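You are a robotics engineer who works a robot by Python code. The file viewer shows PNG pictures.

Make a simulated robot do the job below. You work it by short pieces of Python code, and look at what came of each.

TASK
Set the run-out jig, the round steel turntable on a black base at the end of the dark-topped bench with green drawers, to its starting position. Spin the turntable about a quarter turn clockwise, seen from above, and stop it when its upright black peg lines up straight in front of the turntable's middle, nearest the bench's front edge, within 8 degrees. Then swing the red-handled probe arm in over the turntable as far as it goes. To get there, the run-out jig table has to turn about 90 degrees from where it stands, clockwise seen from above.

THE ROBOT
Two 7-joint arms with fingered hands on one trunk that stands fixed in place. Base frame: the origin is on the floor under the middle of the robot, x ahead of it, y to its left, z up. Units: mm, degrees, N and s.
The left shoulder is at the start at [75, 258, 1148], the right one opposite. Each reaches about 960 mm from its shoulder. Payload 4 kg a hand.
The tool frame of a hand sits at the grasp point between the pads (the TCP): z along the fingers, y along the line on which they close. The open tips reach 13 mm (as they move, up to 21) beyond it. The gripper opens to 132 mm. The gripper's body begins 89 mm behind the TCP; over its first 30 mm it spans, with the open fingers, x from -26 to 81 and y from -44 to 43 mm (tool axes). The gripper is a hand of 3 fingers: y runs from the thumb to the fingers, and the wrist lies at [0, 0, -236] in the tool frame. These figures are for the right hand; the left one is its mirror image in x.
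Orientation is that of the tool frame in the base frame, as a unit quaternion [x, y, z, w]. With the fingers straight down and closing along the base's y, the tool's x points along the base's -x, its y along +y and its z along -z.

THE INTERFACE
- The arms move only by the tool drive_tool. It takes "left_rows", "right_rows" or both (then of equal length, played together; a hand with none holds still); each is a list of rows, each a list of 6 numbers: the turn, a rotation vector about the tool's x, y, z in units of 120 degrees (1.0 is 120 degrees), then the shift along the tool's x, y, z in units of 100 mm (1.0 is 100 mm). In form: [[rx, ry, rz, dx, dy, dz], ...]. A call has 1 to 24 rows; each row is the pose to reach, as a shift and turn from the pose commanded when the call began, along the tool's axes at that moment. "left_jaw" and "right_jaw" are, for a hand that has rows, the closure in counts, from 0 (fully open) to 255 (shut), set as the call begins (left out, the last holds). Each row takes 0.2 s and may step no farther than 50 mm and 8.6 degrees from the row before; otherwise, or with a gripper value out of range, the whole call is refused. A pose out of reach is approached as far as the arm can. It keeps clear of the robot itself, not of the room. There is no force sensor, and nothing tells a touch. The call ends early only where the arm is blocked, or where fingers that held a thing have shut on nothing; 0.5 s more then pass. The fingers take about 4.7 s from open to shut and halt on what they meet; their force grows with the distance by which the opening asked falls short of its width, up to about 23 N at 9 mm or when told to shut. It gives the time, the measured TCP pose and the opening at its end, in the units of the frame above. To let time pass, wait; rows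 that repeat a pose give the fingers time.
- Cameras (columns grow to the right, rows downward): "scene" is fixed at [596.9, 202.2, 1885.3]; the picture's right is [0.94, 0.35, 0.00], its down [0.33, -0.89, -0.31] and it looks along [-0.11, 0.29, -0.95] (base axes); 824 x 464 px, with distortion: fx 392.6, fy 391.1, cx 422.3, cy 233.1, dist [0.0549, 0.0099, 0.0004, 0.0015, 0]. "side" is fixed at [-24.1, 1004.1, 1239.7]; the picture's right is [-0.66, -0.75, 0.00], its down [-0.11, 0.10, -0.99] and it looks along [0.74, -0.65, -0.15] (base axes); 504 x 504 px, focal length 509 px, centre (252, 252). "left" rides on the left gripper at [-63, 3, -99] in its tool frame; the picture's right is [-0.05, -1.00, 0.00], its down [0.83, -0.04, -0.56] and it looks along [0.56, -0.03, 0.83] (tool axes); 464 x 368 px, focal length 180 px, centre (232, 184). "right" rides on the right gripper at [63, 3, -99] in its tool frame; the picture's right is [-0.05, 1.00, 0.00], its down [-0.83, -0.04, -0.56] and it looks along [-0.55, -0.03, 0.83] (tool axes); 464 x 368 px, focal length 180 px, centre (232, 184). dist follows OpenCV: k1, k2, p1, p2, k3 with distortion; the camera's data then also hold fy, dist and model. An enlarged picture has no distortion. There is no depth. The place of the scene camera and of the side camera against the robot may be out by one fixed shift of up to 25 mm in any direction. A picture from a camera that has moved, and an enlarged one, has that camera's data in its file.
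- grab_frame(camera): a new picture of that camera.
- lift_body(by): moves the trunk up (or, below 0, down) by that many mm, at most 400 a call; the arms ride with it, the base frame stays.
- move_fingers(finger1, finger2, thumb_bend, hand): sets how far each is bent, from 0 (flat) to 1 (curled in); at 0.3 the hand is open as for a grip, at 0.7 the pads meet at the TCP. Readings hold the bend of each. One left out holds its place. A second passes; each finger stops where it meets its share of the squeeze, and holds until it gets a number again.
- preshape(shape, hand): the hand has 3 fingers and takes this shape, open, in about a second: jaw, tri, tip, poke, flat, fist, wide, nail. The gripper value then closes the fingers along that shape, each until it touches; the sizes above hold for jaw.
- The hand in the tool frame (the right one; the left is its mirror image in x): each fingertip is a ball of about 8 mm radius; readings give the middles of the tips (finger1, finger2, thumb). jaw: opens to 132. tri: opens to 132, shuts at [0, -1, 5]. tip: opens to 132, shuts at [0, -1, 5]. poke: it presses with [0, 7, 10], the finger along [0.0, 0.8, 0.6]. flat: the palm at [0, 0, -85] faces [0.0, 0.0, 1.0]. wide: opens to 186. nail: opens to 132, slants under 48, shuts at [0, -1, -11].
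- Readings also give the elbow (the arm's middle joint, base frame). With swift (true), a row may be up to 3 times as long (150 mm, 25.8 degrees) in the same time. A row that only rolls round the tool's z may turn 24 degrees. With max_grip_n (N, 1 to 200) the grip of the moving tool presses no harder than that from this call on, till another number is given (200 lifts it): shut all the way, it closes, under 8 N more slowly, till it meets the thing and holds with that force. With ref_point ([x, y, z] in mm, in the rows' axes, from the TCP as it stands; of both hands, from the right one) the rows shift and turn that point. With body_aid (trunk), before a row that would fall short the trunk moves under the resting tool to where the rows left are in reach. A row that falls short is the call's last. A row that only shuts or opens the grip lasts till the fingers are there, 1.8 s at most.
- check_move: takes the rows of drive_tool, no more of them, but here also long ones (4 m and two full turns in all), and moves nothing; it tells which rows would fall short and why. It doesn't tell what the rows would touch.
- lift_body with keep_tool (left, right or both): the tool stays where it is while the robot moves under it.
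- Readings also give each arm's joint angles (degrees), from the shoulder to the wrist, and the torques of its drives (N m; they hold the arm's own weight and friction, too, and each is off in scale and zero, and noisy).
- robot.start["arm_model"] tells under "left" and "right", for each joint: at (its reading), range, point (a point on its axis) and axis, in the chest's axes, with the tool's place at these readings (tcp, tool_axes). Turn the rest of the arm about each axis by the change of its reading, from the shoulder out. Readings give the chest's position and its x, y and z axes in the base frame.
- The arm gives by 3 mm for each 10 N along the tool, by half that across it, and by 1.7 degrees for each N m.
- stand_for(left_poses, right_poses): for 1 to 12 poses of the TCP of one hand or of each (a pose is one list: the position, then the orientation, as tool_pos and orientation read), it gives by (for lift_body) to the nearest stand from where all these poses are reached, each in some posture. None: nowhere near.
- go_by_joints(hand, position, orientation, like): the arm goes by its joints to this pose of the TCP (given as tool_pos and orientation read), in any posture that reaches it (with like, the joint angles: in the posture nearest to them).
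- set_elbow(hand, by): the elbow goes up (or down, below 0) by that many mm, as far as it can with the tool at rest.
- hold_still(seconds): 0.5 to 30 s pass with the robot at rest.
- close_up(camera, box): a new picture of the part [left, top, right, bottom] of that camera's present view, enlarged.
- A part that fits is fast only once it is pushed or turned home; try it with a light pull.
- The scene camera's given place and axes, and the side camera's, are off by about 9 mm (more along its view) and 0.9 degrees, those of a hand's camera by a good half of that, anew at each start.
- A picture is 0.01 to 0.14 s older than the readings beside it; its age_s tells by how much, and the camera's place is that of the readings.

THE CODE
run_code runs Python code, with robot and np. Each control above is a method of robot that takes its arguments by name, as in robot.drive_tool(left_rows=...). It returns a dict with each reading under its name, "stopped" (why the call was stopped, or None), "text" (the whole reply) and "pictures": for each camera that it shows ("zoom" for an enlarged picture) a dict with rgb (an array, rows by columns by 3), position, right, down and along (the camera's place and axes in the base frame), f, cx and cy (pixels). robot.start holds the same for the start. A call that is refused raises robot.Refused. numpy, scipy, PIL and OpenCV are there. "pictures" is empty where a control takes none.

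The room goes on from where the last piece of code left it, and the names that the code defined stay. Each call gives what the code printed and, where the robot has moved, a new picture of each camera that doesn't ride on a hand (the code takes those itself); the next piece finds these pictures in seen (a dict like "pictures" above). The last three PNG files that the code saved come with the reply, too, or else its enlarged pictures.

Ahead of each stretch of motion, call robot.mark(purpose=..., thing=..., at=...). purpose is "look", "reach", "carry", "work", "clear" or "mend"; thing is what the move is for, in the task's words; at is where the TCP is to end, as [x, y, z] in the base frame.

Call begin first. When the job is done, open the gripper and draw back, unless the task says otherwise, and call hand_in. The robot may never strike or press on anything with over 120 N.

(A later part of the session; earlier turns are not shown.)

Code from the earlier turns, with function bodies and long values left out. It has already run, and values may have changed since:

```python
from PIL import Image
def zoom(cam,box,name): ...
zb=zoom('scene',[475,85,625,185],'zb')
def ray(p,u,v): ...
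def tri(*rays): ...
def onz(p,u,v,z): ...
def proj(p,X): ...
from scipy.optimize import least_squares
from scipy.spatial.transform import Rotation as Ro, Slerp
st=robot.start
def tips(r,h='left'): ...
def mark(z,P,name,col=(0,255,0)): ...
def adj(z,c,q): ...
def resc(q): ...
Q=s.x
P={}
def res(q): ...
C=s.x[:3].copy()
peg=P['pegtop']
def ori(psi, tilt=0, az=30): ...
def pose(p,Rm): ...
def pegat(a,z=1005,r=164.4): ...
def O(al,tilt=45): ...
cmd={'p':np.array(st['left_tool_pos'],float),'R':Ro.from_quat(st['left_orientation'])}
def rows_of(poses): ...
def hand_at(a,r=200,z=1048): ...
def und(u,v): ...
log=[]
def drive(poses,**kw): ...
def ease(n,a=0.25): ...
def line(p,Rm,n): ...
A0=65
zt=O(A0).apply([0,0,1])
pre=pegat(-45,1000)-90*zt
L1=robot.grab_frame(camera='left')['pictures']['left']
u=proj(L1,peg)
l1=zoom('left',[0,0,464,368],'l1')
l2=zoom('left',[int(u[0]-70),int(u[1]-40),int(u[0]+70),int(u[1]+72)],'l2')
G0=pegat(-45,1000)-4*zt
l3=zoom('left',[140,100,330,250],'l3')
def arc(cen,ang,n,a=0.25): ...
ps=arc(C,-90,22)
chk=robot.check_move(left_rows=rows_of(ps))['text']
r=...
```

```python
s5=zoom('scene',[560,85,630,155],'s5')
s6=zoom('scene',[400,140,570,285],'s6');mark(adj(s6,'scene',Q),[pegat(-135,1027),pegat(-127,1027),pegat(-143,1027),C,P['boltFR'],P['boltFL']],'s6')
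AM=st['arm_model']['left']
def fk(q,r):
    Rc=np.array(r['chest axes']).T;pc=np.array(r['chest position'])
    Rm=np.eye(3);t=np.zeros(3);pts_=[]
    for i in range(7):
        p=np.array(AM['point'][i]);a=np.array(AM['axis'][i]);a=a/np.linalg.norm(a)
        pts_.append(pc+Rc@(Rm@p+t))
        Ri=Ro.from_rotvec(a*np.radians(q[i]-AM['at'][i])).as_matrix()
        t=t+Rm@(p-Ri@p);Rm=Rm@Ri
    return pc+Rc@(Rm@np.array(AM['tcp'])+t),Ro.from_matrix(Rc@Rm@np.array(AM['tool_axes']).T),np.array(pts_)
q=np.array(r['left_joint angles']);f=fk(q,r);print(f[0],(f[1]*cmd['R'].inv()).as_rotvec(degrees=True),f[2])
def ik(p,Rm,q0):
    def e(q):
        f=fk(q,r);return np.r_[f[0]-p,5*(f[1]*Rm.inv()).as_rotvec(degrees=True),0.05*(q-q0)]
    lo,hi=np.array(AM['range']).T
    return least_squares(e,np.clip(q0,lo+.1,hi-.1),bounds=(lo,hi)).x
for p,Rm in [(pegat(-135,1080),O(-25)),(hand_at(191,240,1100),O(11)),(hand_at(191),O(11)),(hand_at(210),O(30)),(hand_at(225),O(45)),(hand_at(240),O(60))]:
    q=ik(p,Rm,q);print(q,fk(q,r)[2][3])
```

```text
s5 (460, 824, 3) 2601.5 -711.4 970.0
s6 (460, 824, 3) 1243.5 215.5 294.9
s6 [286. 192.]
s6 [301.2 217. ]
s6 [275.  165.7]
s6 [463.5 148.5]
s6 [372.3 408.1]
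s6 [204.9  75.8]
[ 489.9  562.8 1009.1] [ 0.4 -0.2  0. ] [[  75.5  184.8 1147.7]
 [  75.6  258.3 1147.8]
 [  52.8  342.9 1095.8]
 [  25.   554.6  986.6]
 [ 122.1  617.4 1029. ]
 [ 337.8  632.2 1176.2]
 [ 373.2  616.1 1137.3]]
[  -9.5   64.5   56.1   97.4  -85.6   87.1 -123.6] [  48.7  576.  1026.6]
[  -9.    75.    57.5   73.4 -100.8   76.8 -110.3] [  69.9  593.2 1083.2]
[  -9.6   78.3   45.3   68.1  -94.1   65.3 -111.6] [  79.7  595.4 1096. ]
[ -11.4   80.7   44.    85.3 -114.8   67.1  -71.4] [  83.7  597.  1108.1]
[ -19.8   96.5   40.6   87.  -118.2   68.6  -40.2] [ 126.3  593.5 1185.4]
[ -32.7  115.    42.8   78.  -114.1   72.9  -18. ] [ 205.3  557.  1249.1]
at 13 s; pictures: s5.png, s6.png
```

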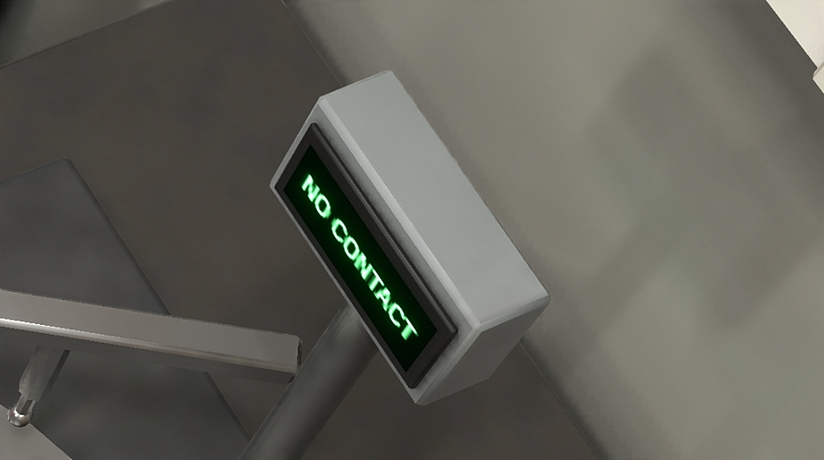

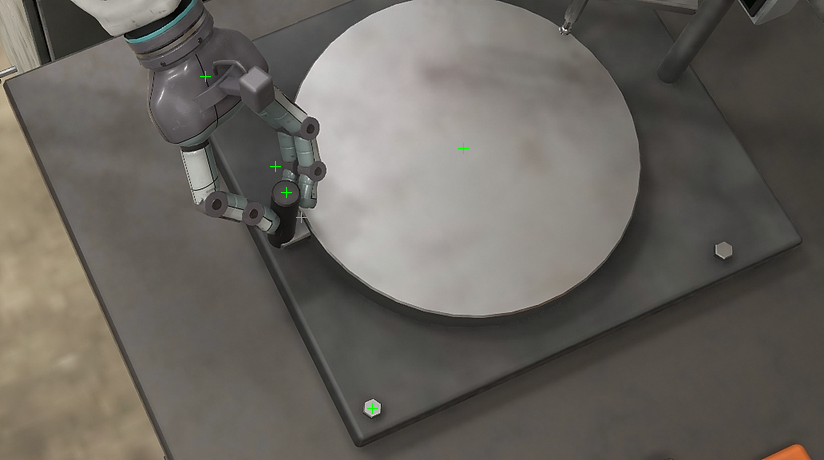

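```python
PV=np.array([757.5,823.5]);AH=192
zh_=O(AH-180).apply([0,0,1])
G1=hand_at(AH,201,1046)-4*zh_
pre1=G1-70*zh_
def bez(ctrl,Rm,n,rs=(0,1)):
    from math import comb
    ctrl=[cmd['p']]+[np.array(c,float) for c in ctrl];m=len(ctrl)-1
    tt=np.linspace(0,1,400);B=sum(comb(m,i)*((1-tt)**(m-i)*tt**i)[:,None]*c for i,c in enumerate(ctrl))
    L=np.r_[0,np.cumsum(np.linalg.norm(np.diff(B,axis=0),axis=1))];L/=L[-1]
    sl=Slerp([0,1],Ro.concatenate([cmd['R'],Rm]))
    return [(np.array([np.interp(s,L,B[:,k]) for k in range(3)]),sl(float(np.clip((s-rs[0])/(rs[1]-rs[0]),0,1)))) for s in ease(n)]
p0=cmd['p'].copy()
ps=bez([p0+[0,0,95],p0+[0,10,125],pre1+[-15,-40,25],pre1],O(AH-180),14,rs=(0.12,1))
for p,Rm in ps: print(p, 'thumb', p+Rm.apply([0,-46,5])-pegat(-135,1027))
chk=robot.check_move(left_rows=rows_of(ps))['text'];print(chk)
if chk.startswith('every row'):
    robot.mark(purpose='clear',thing='upright black peg of the turntable',at=[float(v) for v in p0])
    r=drive([(cmd['p'],cmd['R'])],left_jaw=120)
    if r['left_opening']>55:
        robot.mark(purpose='reach',thing='red handle of the probe arm',at=[float(v) for v in G1])
        r=drive(ps)
        l5=zoom('left',[0,0,464,368],'l5')
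        l6=zoom('left',[122,24,342,199],'l6');mark(l6,[P['redend'],P['redstart'],P['ball'],hand_at(AH,201)],'l6')
        s7=zoom('side',[0,200,304,504],'s7');mark(adj(s7,'side',Q),[pegat(-135,1027)]+list(tips(r)),'s7')
```

```text
[ 493.8  564.9 1006.7] thumb [-18.8 -42.  -23.8]
[ 493.8  565.1 1018.4] thumb [-18.8 -41.8 -12.1]
[ 493.8  566.1 1037.8] thumb [-18.7 -40.8   7.3]
[ 493.9  570.8 1063.6] thumb [-15.7 -37.1  33.1]
[ 494.1  583.8 1087.3] thumb [-12.4 -24.9  56.8]
[ 494.5  605.7 1103.3] thumb [-8.8 -3.7 72.7]
[ 495.3  631.5 1111.6] thumb [-4.8 21.8 81. ]
[ 496.5  658.5 1115.1] thumb [-0.4 48.7 84.6]
[ 498.   685.7 1115.6] thumb [ 4.4 75.9 85.1]
[ 500.1  712.8 1113.7] thumb [  9.7 103.3  83.1]
[ 503.   738.5 1109.5] thumb [ 15.6 129.6  79. ]
[ 506.   757.1 1104.5] thumb [ 20.9 148.6  74. ]
[ 508.6  767.6 1100.2] thumb [ 24.8 159.5  69.6]
[ 509.7  770.8 1098.3] thumb [ 26.3 162.9  67.8]
every row is in reach
left fingertips at the last pose, as now bent (base frame): [[517.0, 788.0, 1105.0], [500.0, 785.0, 1088.0], [514.0, 756.0, 1098.0]]
stopped None t 15.1 pos [493.5, 564.4, 1005.9] err [-0.3 -0.5  3.1] rot err [ 0.2  0.  -0. ]
  left_opening 69.0
  left_bend [0.49, 0.49, 0.5]
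  left_fingertips [[-12.6, 41.8, 4.4], [12.6, 41.8, 5.4], [-0.1, -43.2, 3.9]]
  left_joint angles [-12.5, 56.2, 54.2, 100.7, -89.7, 83.1, -128.4]
  left_joint torques [2.92, 24.2, 7.36, 4.8, 1.43, -0.59, -0.13]
  left_elbow [25.5, 554.8, 987.6]
  chest position [39.9, 2.5, 1154.6]
stopped None t 18.2 pos [509.0, 771.4, 1100.4] err [-0.7  0.6  2.1] rot err [-0.1  0.1 -0.1]
  left_opening 69.4
  left_bend [0.49, 0.49, 0.49]
  left_fingertips [[-12.6, 41.8, 4.4], [11.7, 43.4, 4.7], [-0.1, -43.2, 3.9]]
  left_joint angles [-8.8, 71.9, 61.3, 77.8, -104.3, 80.3, -108.6]
  left_joint torques [3.83, 30.07, 7.15, 5.32, 1.12, -0.87, -0.07]
  left_elbow [59.4, 589.5, 1068.6]
  chest position [40.1, 2.9, 1154.6]
l5 (368, 464, 3) 180.3 232.0 184.0
l6 (368, 464, 3) 379.2 232.0 336.5
l6 [234.1 302.6]
l6 [241.2 185. ]
l6 [243.  149.6]
l6 [238.1 241.4]
s7 (504, 504, 3) 843.4 417.8 86.2
s7 [391.8 212.2]
s7 [ 81.2 164.2]
s7 [ 95.5 194.8]
s7 [195.4 155. ]
at 18 s; pictures: scene, side, l5.png, l6.png, s7.png
```

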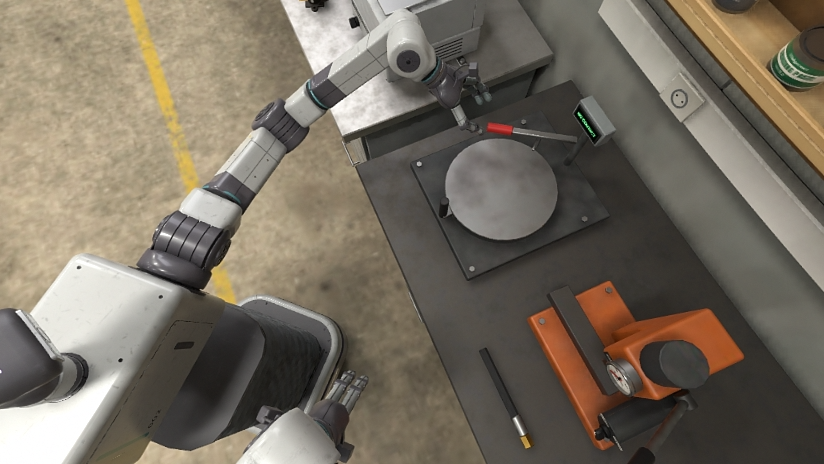

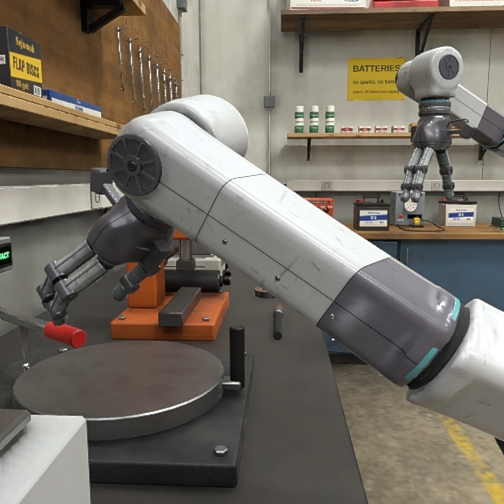

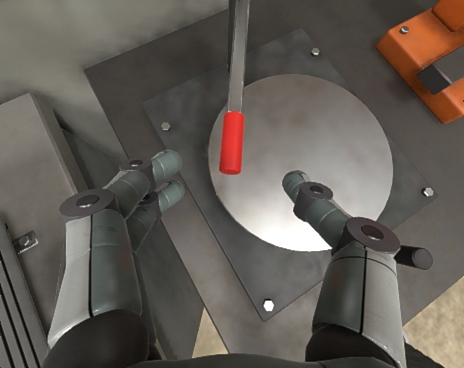

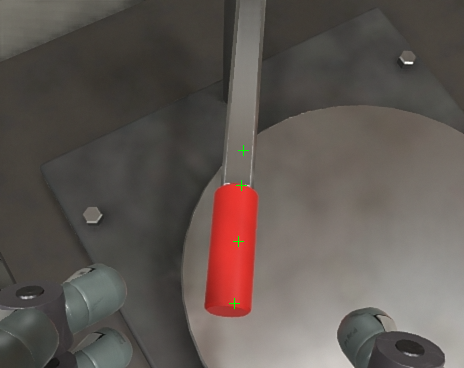

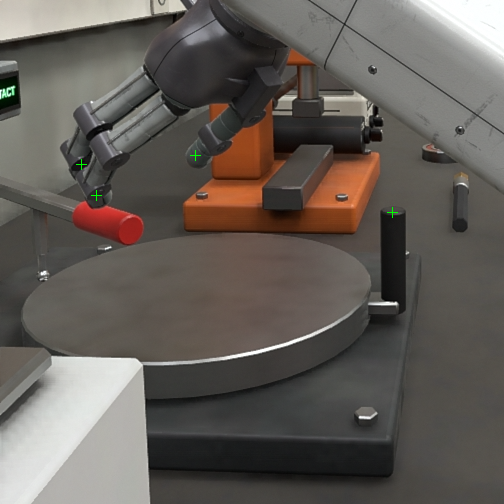

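```python
G1=G1+np.array([-0.3,1.3,0])
robot.mark(purpose='reach',thing='red handle of the probe arm',at=[float(v) for v in G1])
r=drive(line(G1,O(AH-180),5))
r=drive([(cmd['p'],cmd['R'])],left_jaw=255,max_grip_n=12)
l7=zoom('left',[122,64,342,239],'l7')
s8=zoom('side',[0,270,130,400],'s8')
```

```text
stopped None t 20.2 pos [556.7, 782.9, 1051.2] err [-1.1  0.5  2.4] rot err [-0.1 -0.  -0. ]
  left_opening 69.4
  left_bend [0.49, 0.49, 0.49]
  left_fingertips [[-12.6, 41.8, 4.4], [11.7, 43.4, 4.7], [-0.1, -43.2, 3.9]]
  left_joint angles [-8.2, 76.3, 47.9, 70.8, -98.1, 68.1, -109.5]
  left_joint torques [4.39, 30.08, 8.15, 4.64, 1.2, -0.77, -0.04]
  left_elbow [75.1, 593.7, 1085.7]
  chest position [40.3, 4.2, 1153.2]
stopped None t 23.6 pos [556.7, 783.3, 1050.8] err [-1.1  0.9  2. ] rot err [-0. -0.  0.]
  left_opening 16.6
  left_bend [0.66, 0.66, 0.65]
  left_fingertips [[-11.4, 16.0, 5.1], [11.3, 14.9, 5.4], [0.2, -16.2, 3.7]]
  left_joint angles [-8.2, 76.2, 48.0, 70.8, -98.2, 68.1, -109.6]
  left_joint torques [5.39, 31.42, 8.65, 3.76, 1.34, -0.51, -0.2]
  left_elbow [75.1, 593.7, 1085.7]
  chest position [40.8, 4.3, 1153.2]
l7 (368, 464, 3) 379.2 232.0 252.3
s8 (504, 504, 3) 1972.3 977.0 -69.8
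at 24 s; pictures: scene, side, l7.png, s8.png
```

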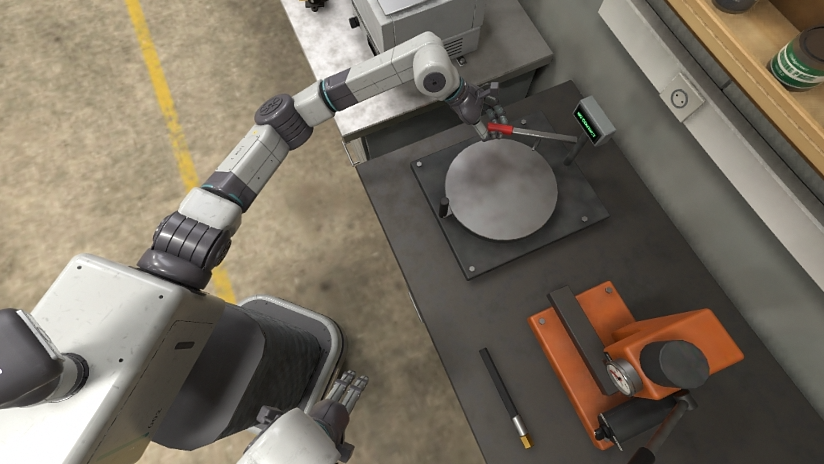

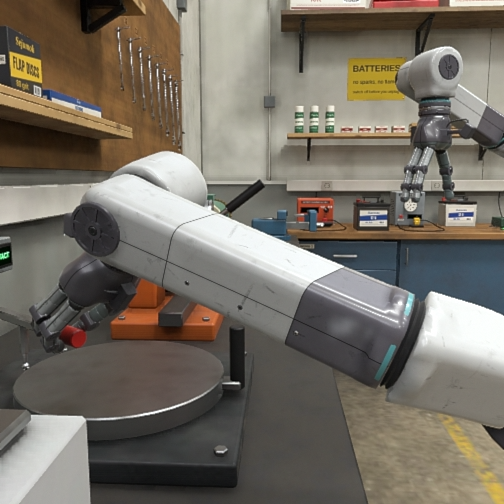

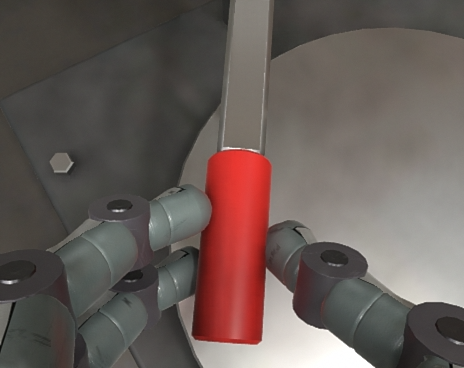

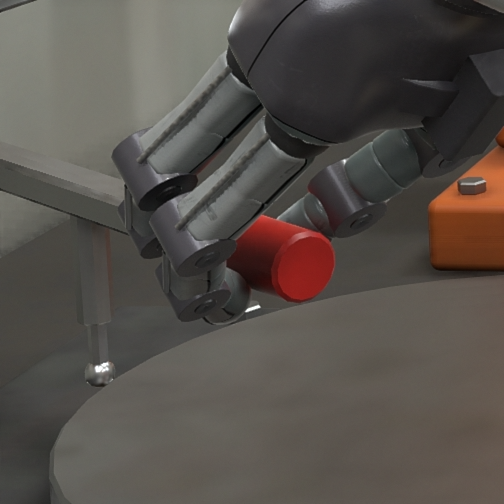

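```python
def jac(r):
    q=np.array(r['left_joint angles']);J=np.zeros((3,7))
    for i in range(7):
        d=np.zeros(7);d[i]=0.1;J[:,i]=(fk(q+d,r)[0]-fk(q-d,r)[0])/np.radians(0.2)/1000
    return J
ps=arc(PV,28,11)
chk=robot.check_move(left_rows=rows_of(ps))['text'];print(chk)
robot.mark(purpose='work',thing='red-handled probe arm',at=[float(v) for v in arc(PV,34,2)[-1][0]])
r=drive(ps);swing=28
print('torque per 10N push',10*jac(r).T@cmd['R'].apply([0,-1,0]))
l8=zoom('left',[122,64,342,239],'l8')
s9=zoom('scene',[420,85,630,255],'s9')
```

```text
every row is in reach
left fingertips at the last pose, as now bent (base frame): [[598.0, 714.0, 1056.0], [585.0, 702.0, 1039.0], [612.0, 683.0, 1048.0]]
stopped None t 26.2 pos [598.8, 693.6, 1051.3] err [-1.7  0.1  2.5] rot err [ 0.1 -0.1  0.3]
  left_opening 16.8
  left_bend [0.66, 0.67, 0.65]
  left_fingertips [[-11.4, 16.0, 5.1], [12.7, 13.7, 5.3], [0.2, -16.2, 3.7]]
  left_joint angles [-13.0, 87.9, 41.0, 89.9, -120.1, 70.8, -50.6]
  left_joint torques [6.15, 24.52, 8.48, 1.68, 1.19, 0.0, -0.27]
  left_elbow [98.4, 600.8, 1148.3]
  chest position [40.8, 3.9, 1153.2]
torque per 10N push [ 0.6  2.1  0.4  4.   1.9 -1.5  0. ]
l8 (368, 464, 3) 379.2 232.0 252.3
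s9 (460, 824, 3) 1065.1 138.4 400.2
at 26 s; pictures: scene, side, l8.png, s9.png
```

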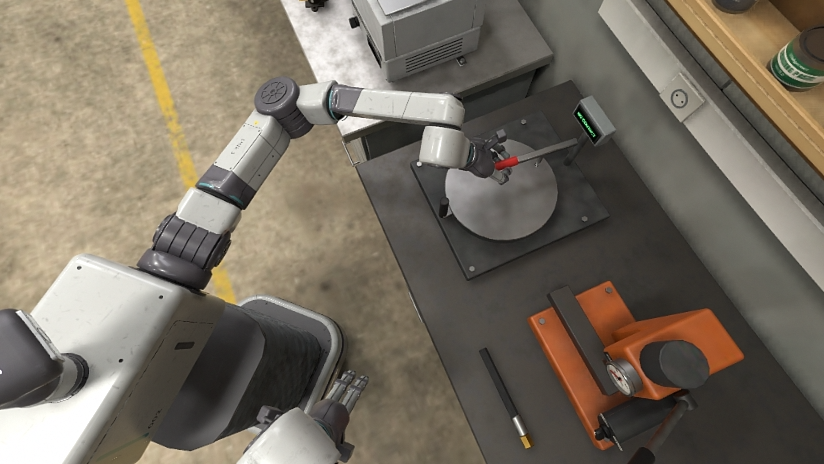

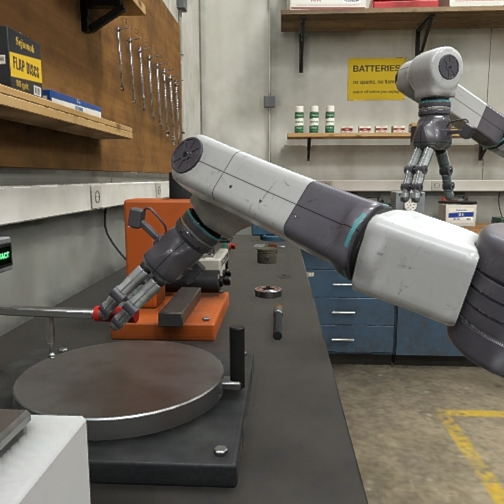

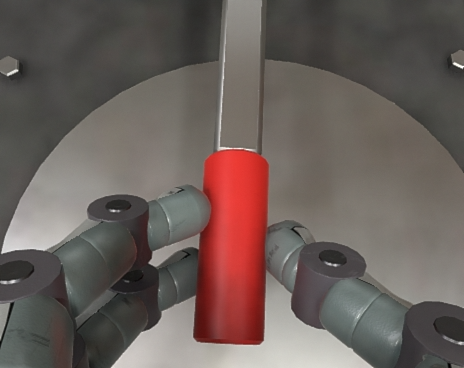

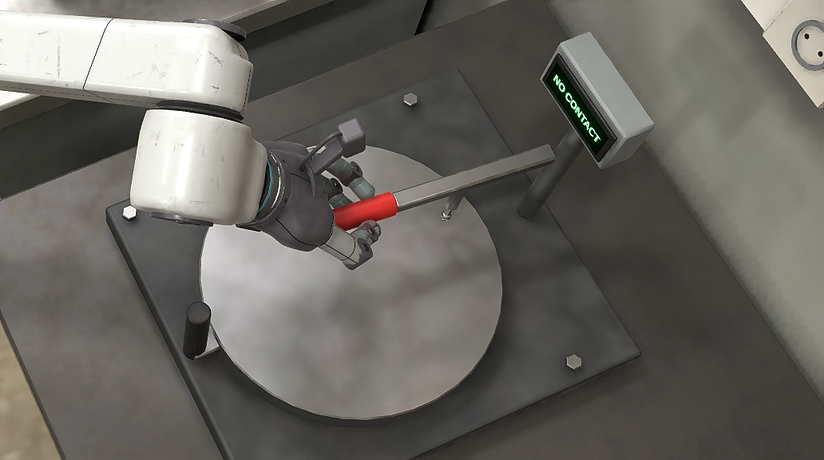

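```python
zb2=zoom('scene',[475,85,625,185],'zb2')
bl=(0.5*zb['rgb']+0.5*zb2['rgb']).astype(np.uint8)
t=adj(zb2,'scene',Q);t['rgb']=bl
mark(t,[[*PV,1054],[*PV,929]],'blend')
def redaxis(z):
    im=z['rgb'].astype(int);m=(im[...,0]>90)&(im[...,0]>2*im[...,1])&(im[...,0]>2*im[...,2])
    out=[]
    for v in (170,180,320,330):
        xs=np.where(m[v])[0];out.append((xs.min()+xs.max())/2)
    return out
print(redaxis(l7),redaxis(l8))
for z,a,b in((l7,(251,2),(228,330)),(l8,(242.5,2),(229,330))):
    A=onz(z,*a,1051);B=onz(z,*b,1049);print(A,B,np.degrees(np.arctan2(*(A-B)[1::-1])))
```

```text
zb2 (460, 824, 3) 1807.9 -166.6 678.5
blend [572.1 242.4]
blend [491.1 357.1]
[np.float64(238.5), np.float64(238.5), np.float64(231.5), np.float64(231.5)] [np.float64(235.5), np.float64(235.5), np.float64(233.0), np.float64(234.0)]
[ 643.9  799.5 1051. ] [ 531.6  779.3 1049. ] 10.197150912308661
[ 664.7  749.7 1051. ] [ 578.9  677.3 1049. ] 40.1854003967225
at 26 s; pictures: zb2.png, blend.png
```

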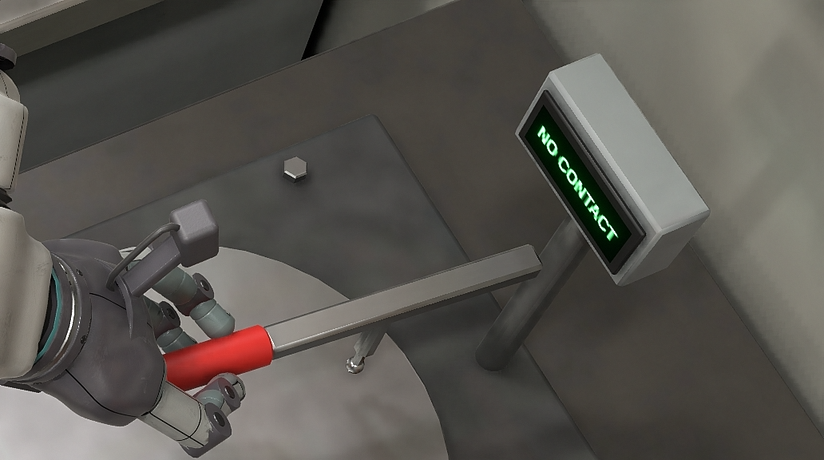

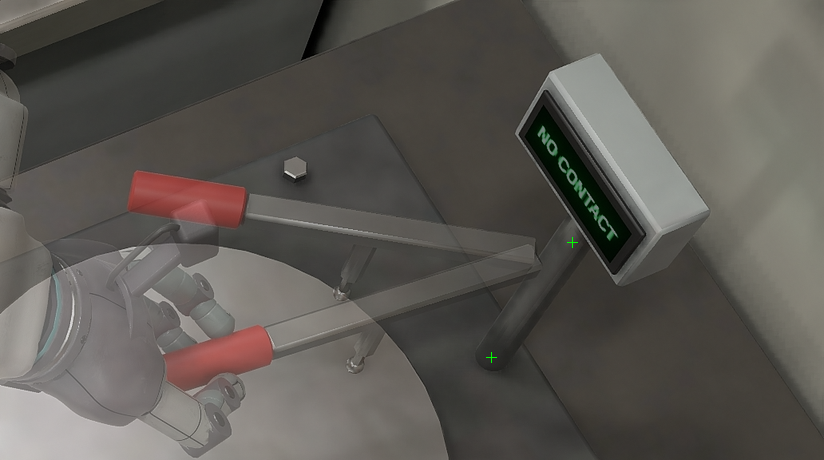

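```python
PV=np.array([747.5,816.])
def state():
    z=robot.close_up(camera='left',box=[122,64,342,239])['pictures']['zoom']
    a=redaxis(z);B=onz(z,(a[2]+a[3])/2,325,1049)
    ang=np.degrees(np.arctan2(*(PV-B[:2])[::-1]))
    print('handle px',np.array(a),'arm angle %.1f'%ang)
    Image.fromarray(z['rgb']).save('hand.png')
    return np.mean(a),ang
state()
r=drive(arc(PV,6.5,4));swing+=6.5
state()
s9=zoom('scene',[420,85,630,255],'s9')
```

```text
handle px [235.5 235.5 232.  232.5] arm angle 39.7
stopped None t 27.3 pos [612.2, 679.1, 1051.5] err [-3.1  1.5  2.7] rot err [-0.  -0.3  0.3]
  left_opening 17.0
  left_bend [0.65, 0.66, 0.65]
  left_fingertips [[-11.4, 16.0, 5.1], [12.1, 15.3, 4.8], [0.0, -15.1, 2.8]]
  left_joint angles [-15.9, 96.2, 37.9, 88.7, -119.4, 70.9, -37.9]
  left_joint torques [6.65, 25.11, 8.79, 0.31, 1.35, -1.45, -0.11]
  left_elbow [120.2, 593.0, 1185.8]
  chest position [39.0, 2.8, 1154.1]
handle px [234.5 234.  228.  227.5] arm angle 45.2
s9 (460, 824, 3) 1065.1 138.4 400.2
at 27 s; pictures: scene, side, hand.png, s9.png
```

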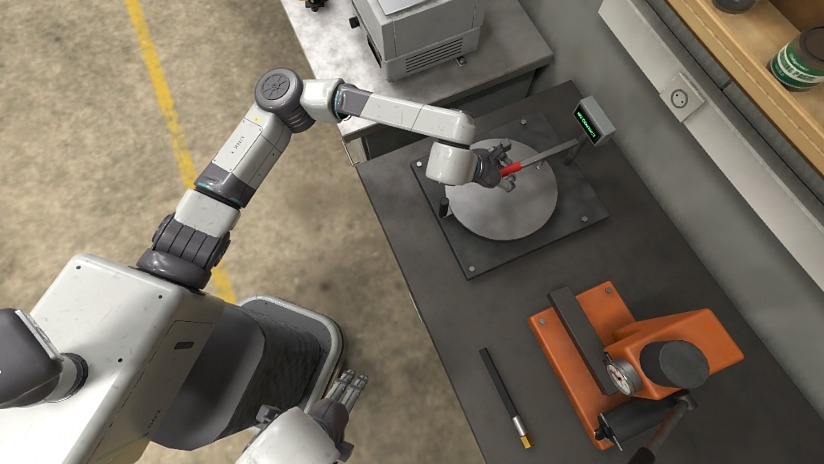

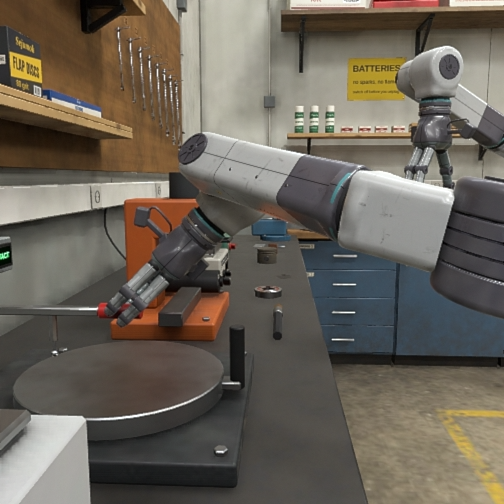

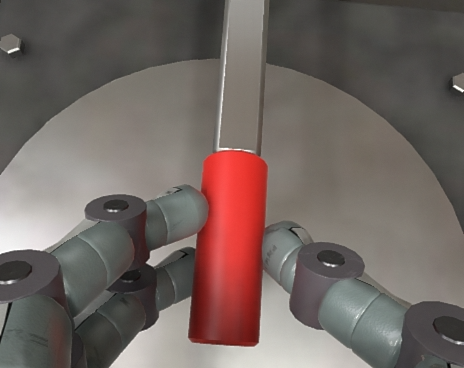

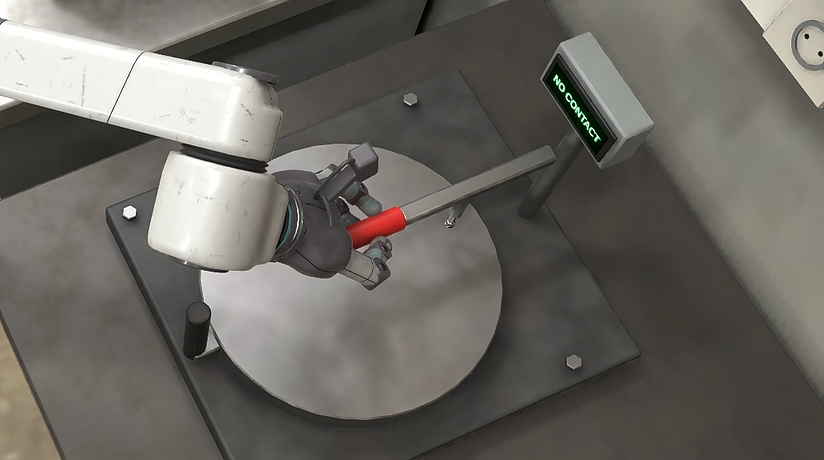

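```python
sA=robot.close_up(camera='scene',box=[475,110,605,195])['pictures']['zoom']
r=drive(arc(PV,1.5,2));swing+=1.5
state()
sB=zoom('scene',[475,110,605,195],'sB')
Image.fromarray((0.5*sA['rgb']+0.5*sB['rgb']).astype(np.uint8)).save('blend.png')
```

```text
stopped None t 28.2 pos [614.1, 679.7, 1051.2] err [-4.9  5.5  2.4] rot err [ 0.3 -0.   0.4]
  left_opening 16.7
  left_bend [0.64, 0.65, 0.66]
  left_fingertips [[-12.2, 18.3, 4.8], [11.7, 15.9, 5.1], [0.3, -14.2, 3.0]]
  left_joint angles [-16.9, 98.4, 37.4, 88.1, -119.0, 71.3, -35.1]
  left_joint torques [6.94, 26.92, 9.22, 3.78, 3.02, -3.11, -0.12]
  left_elbow [127.1, 591.4, 1195.9]
  chest position [37.6, 4.0, 1154.6]
handle px [230.5 229.  221.  216. ] arm angle 45.3
sB (460, 824, 3) 2124.3 -216.7 664.0
at 28 s; pictures: scene, side, hand.png, sB.png, blend.png
```

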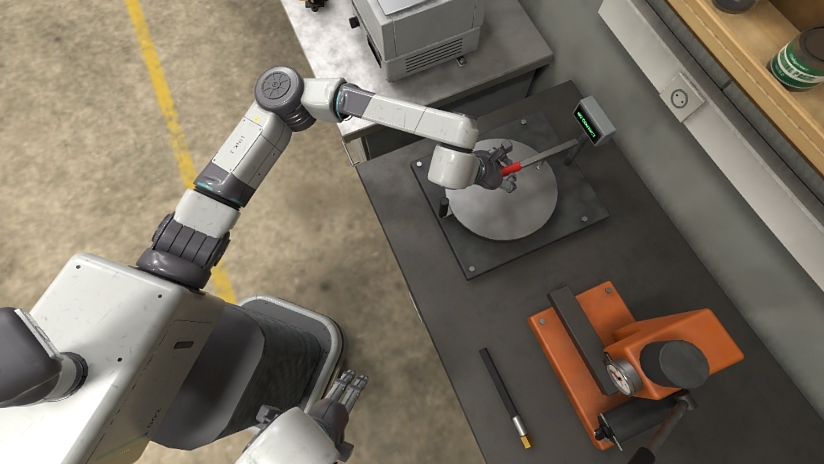

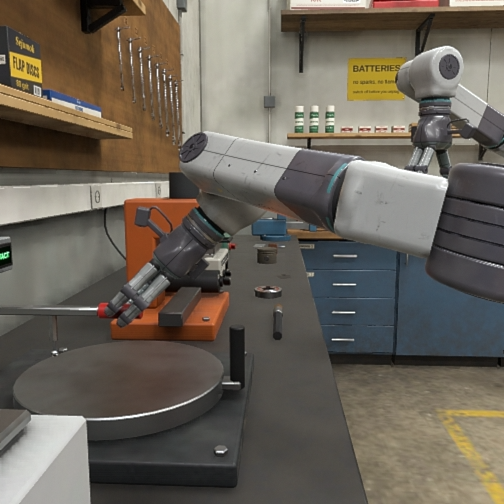

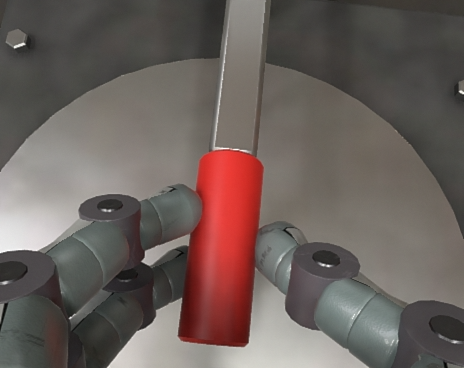

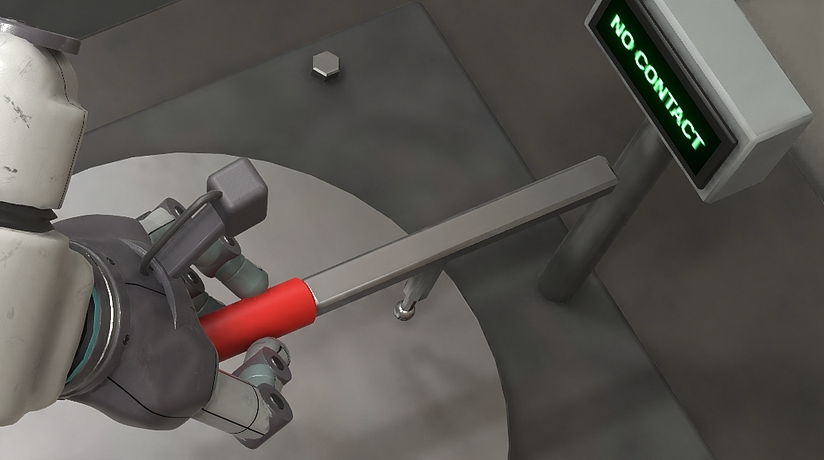

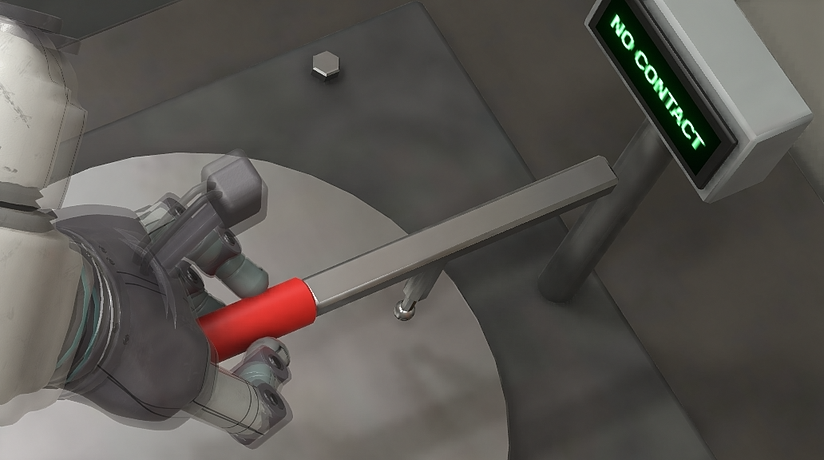

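```python
zt=cmd['R'].apply([0,0,1])
end=cmd['p']-200*zt+np.array([0,0,25])
print(end,robot.check_move(left_rows=rows_of(line(end,cmd['R'],9)))['text'])
robot.mark(purpose='clear',thing='red handle of the probe arm',at=[float(v) for v in end])
r=drive([(cmd['p'],cmd['R'])],left_jaw=115)
if r['left_opening']>55:
    r=drive(line(end,cmd['R'],9),left_jaw=0)
sC=zoom('scene',[475,110,605,195],'sC')
Image.fromarray((0.5*sC['rgb']+0.5*sB['rgb']).astype(np.uint8)).save('blend.png')
l9=zoom('left',[92,0,372,222],'l9');mark(l9,[pegat(-135,1027),pegat(-127,1027),pegat(-143,1027),C],'l9')
s10=zoom('side',[0,200,304,504],'s10');mark(adj(s10,'side',Q),[pegat(-135,1027)],'s10')
```

```text
[ 524.3  569.1 1215.2] every row is in reach
left fingertips at the last pose, as now bent (base frame): [[518.0, 590.0, 1222.0], [508.0, 576.0, 1205.0], [535.0, 562.0, 1215.0]]
stopped None t 30.0 pos [616.4, 675.0, 1051.0] err [-2.6  0.8  2.2] rot err [-0.1  0.   0.1]
  left_opening 71.8
  left_bend [0.48, 0.48, 0.48]
  left_fingertips [[-12.4, 44.2, 5.3], [12.4, 44.1, 4.4], [0.9, -44.4, 3.9]]
  left_joint angles [-16.9, 98.4, 37.5, 88.2, -118.7, 70.9, -35.4]
  left_joint torques [7.96, 22.69, 9.35, -1.2, 0.2, -0.32, -0.21]
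  left_elbow [127.4, 592.4, 1198.3]
  chest position [40.3, 2.4, 1153.1]
stopped None t 32.8 pos [523.8, 567.3, 1217.6] err [-0.5 -1.8  2.4] rot err [-0.1 -0.1 -0. ]
  left_opening 131.0
  left_bend [0.3, 0.3, 0.3]
  left_fingertips [[-12.2, 73.3, 5.2], [12.3, 73.8, 5.1], [0.3, -74.9, 3.5]]
  left_joint angles [-2.8, 98.0, 51.1, 103.7, -114.5, 101.4, -35.6]
  left_joint torques [5.72, 21.65, 7.42, -3.11, -0.01, -0.54, -0.15]
  left_elbow [110.7, 590.6, 1214.8]
  chest position [39.8, 2.1, 1153.6]
sC (460, 824, 3) 2124.3 -216.7 664.0
l9 (368, 464, 3) 298.8 232.0 304.9
l9 [205.5 361.9]
l9 [228.5 362.4]
l9 [182.7 358.2]
l9 [221.  237.2]
s10 (504, 504, 3) 843.4 417.8 86.2
s10 [391.8 212.2]
at 33 s; pictures: scene, side, blend.png, l9.png, s10.png
```

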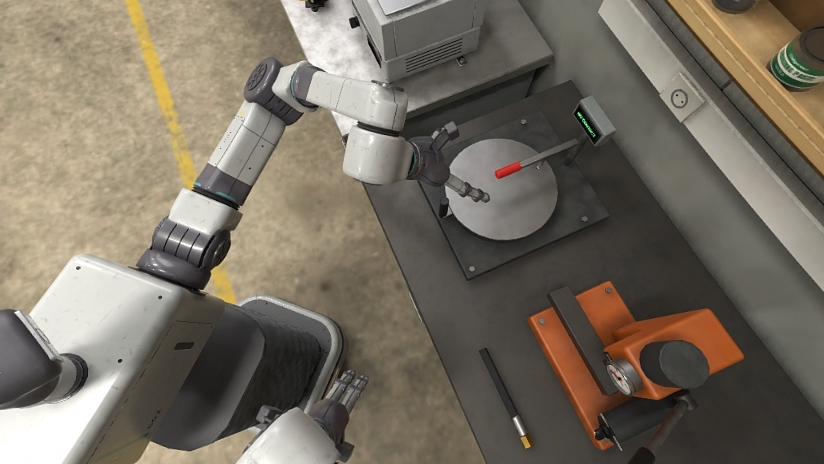

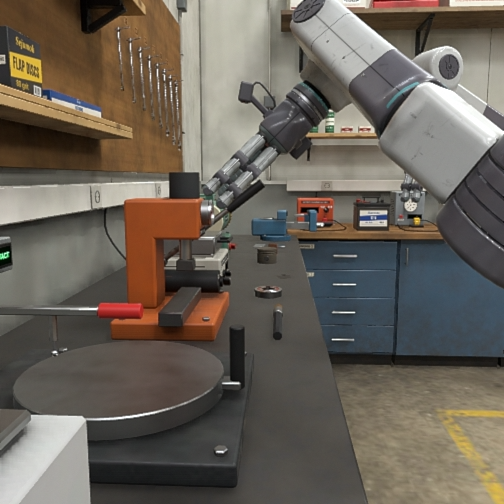

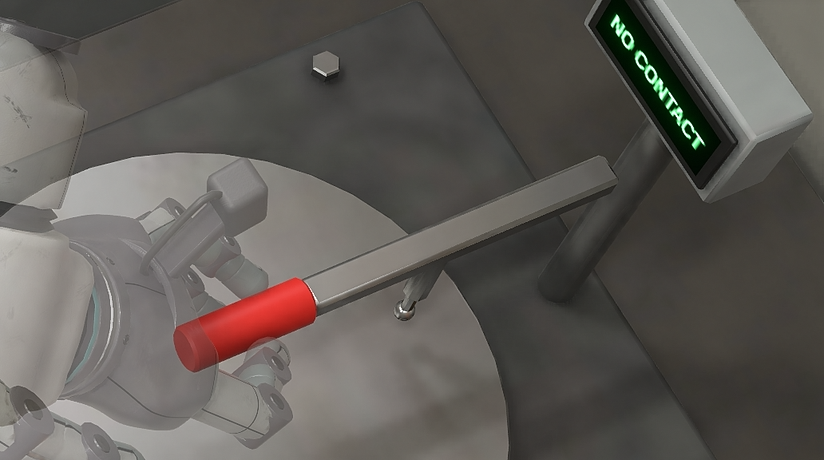

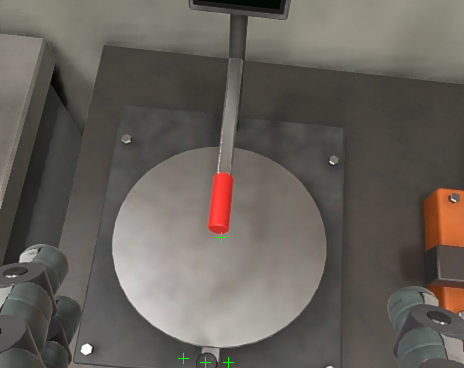

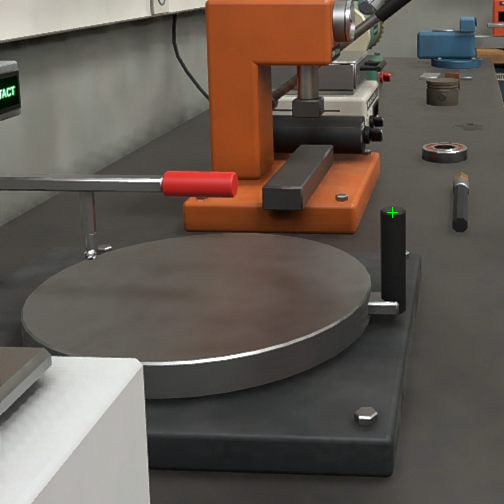

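Request:
hand_in()

```text
Handed in.
```

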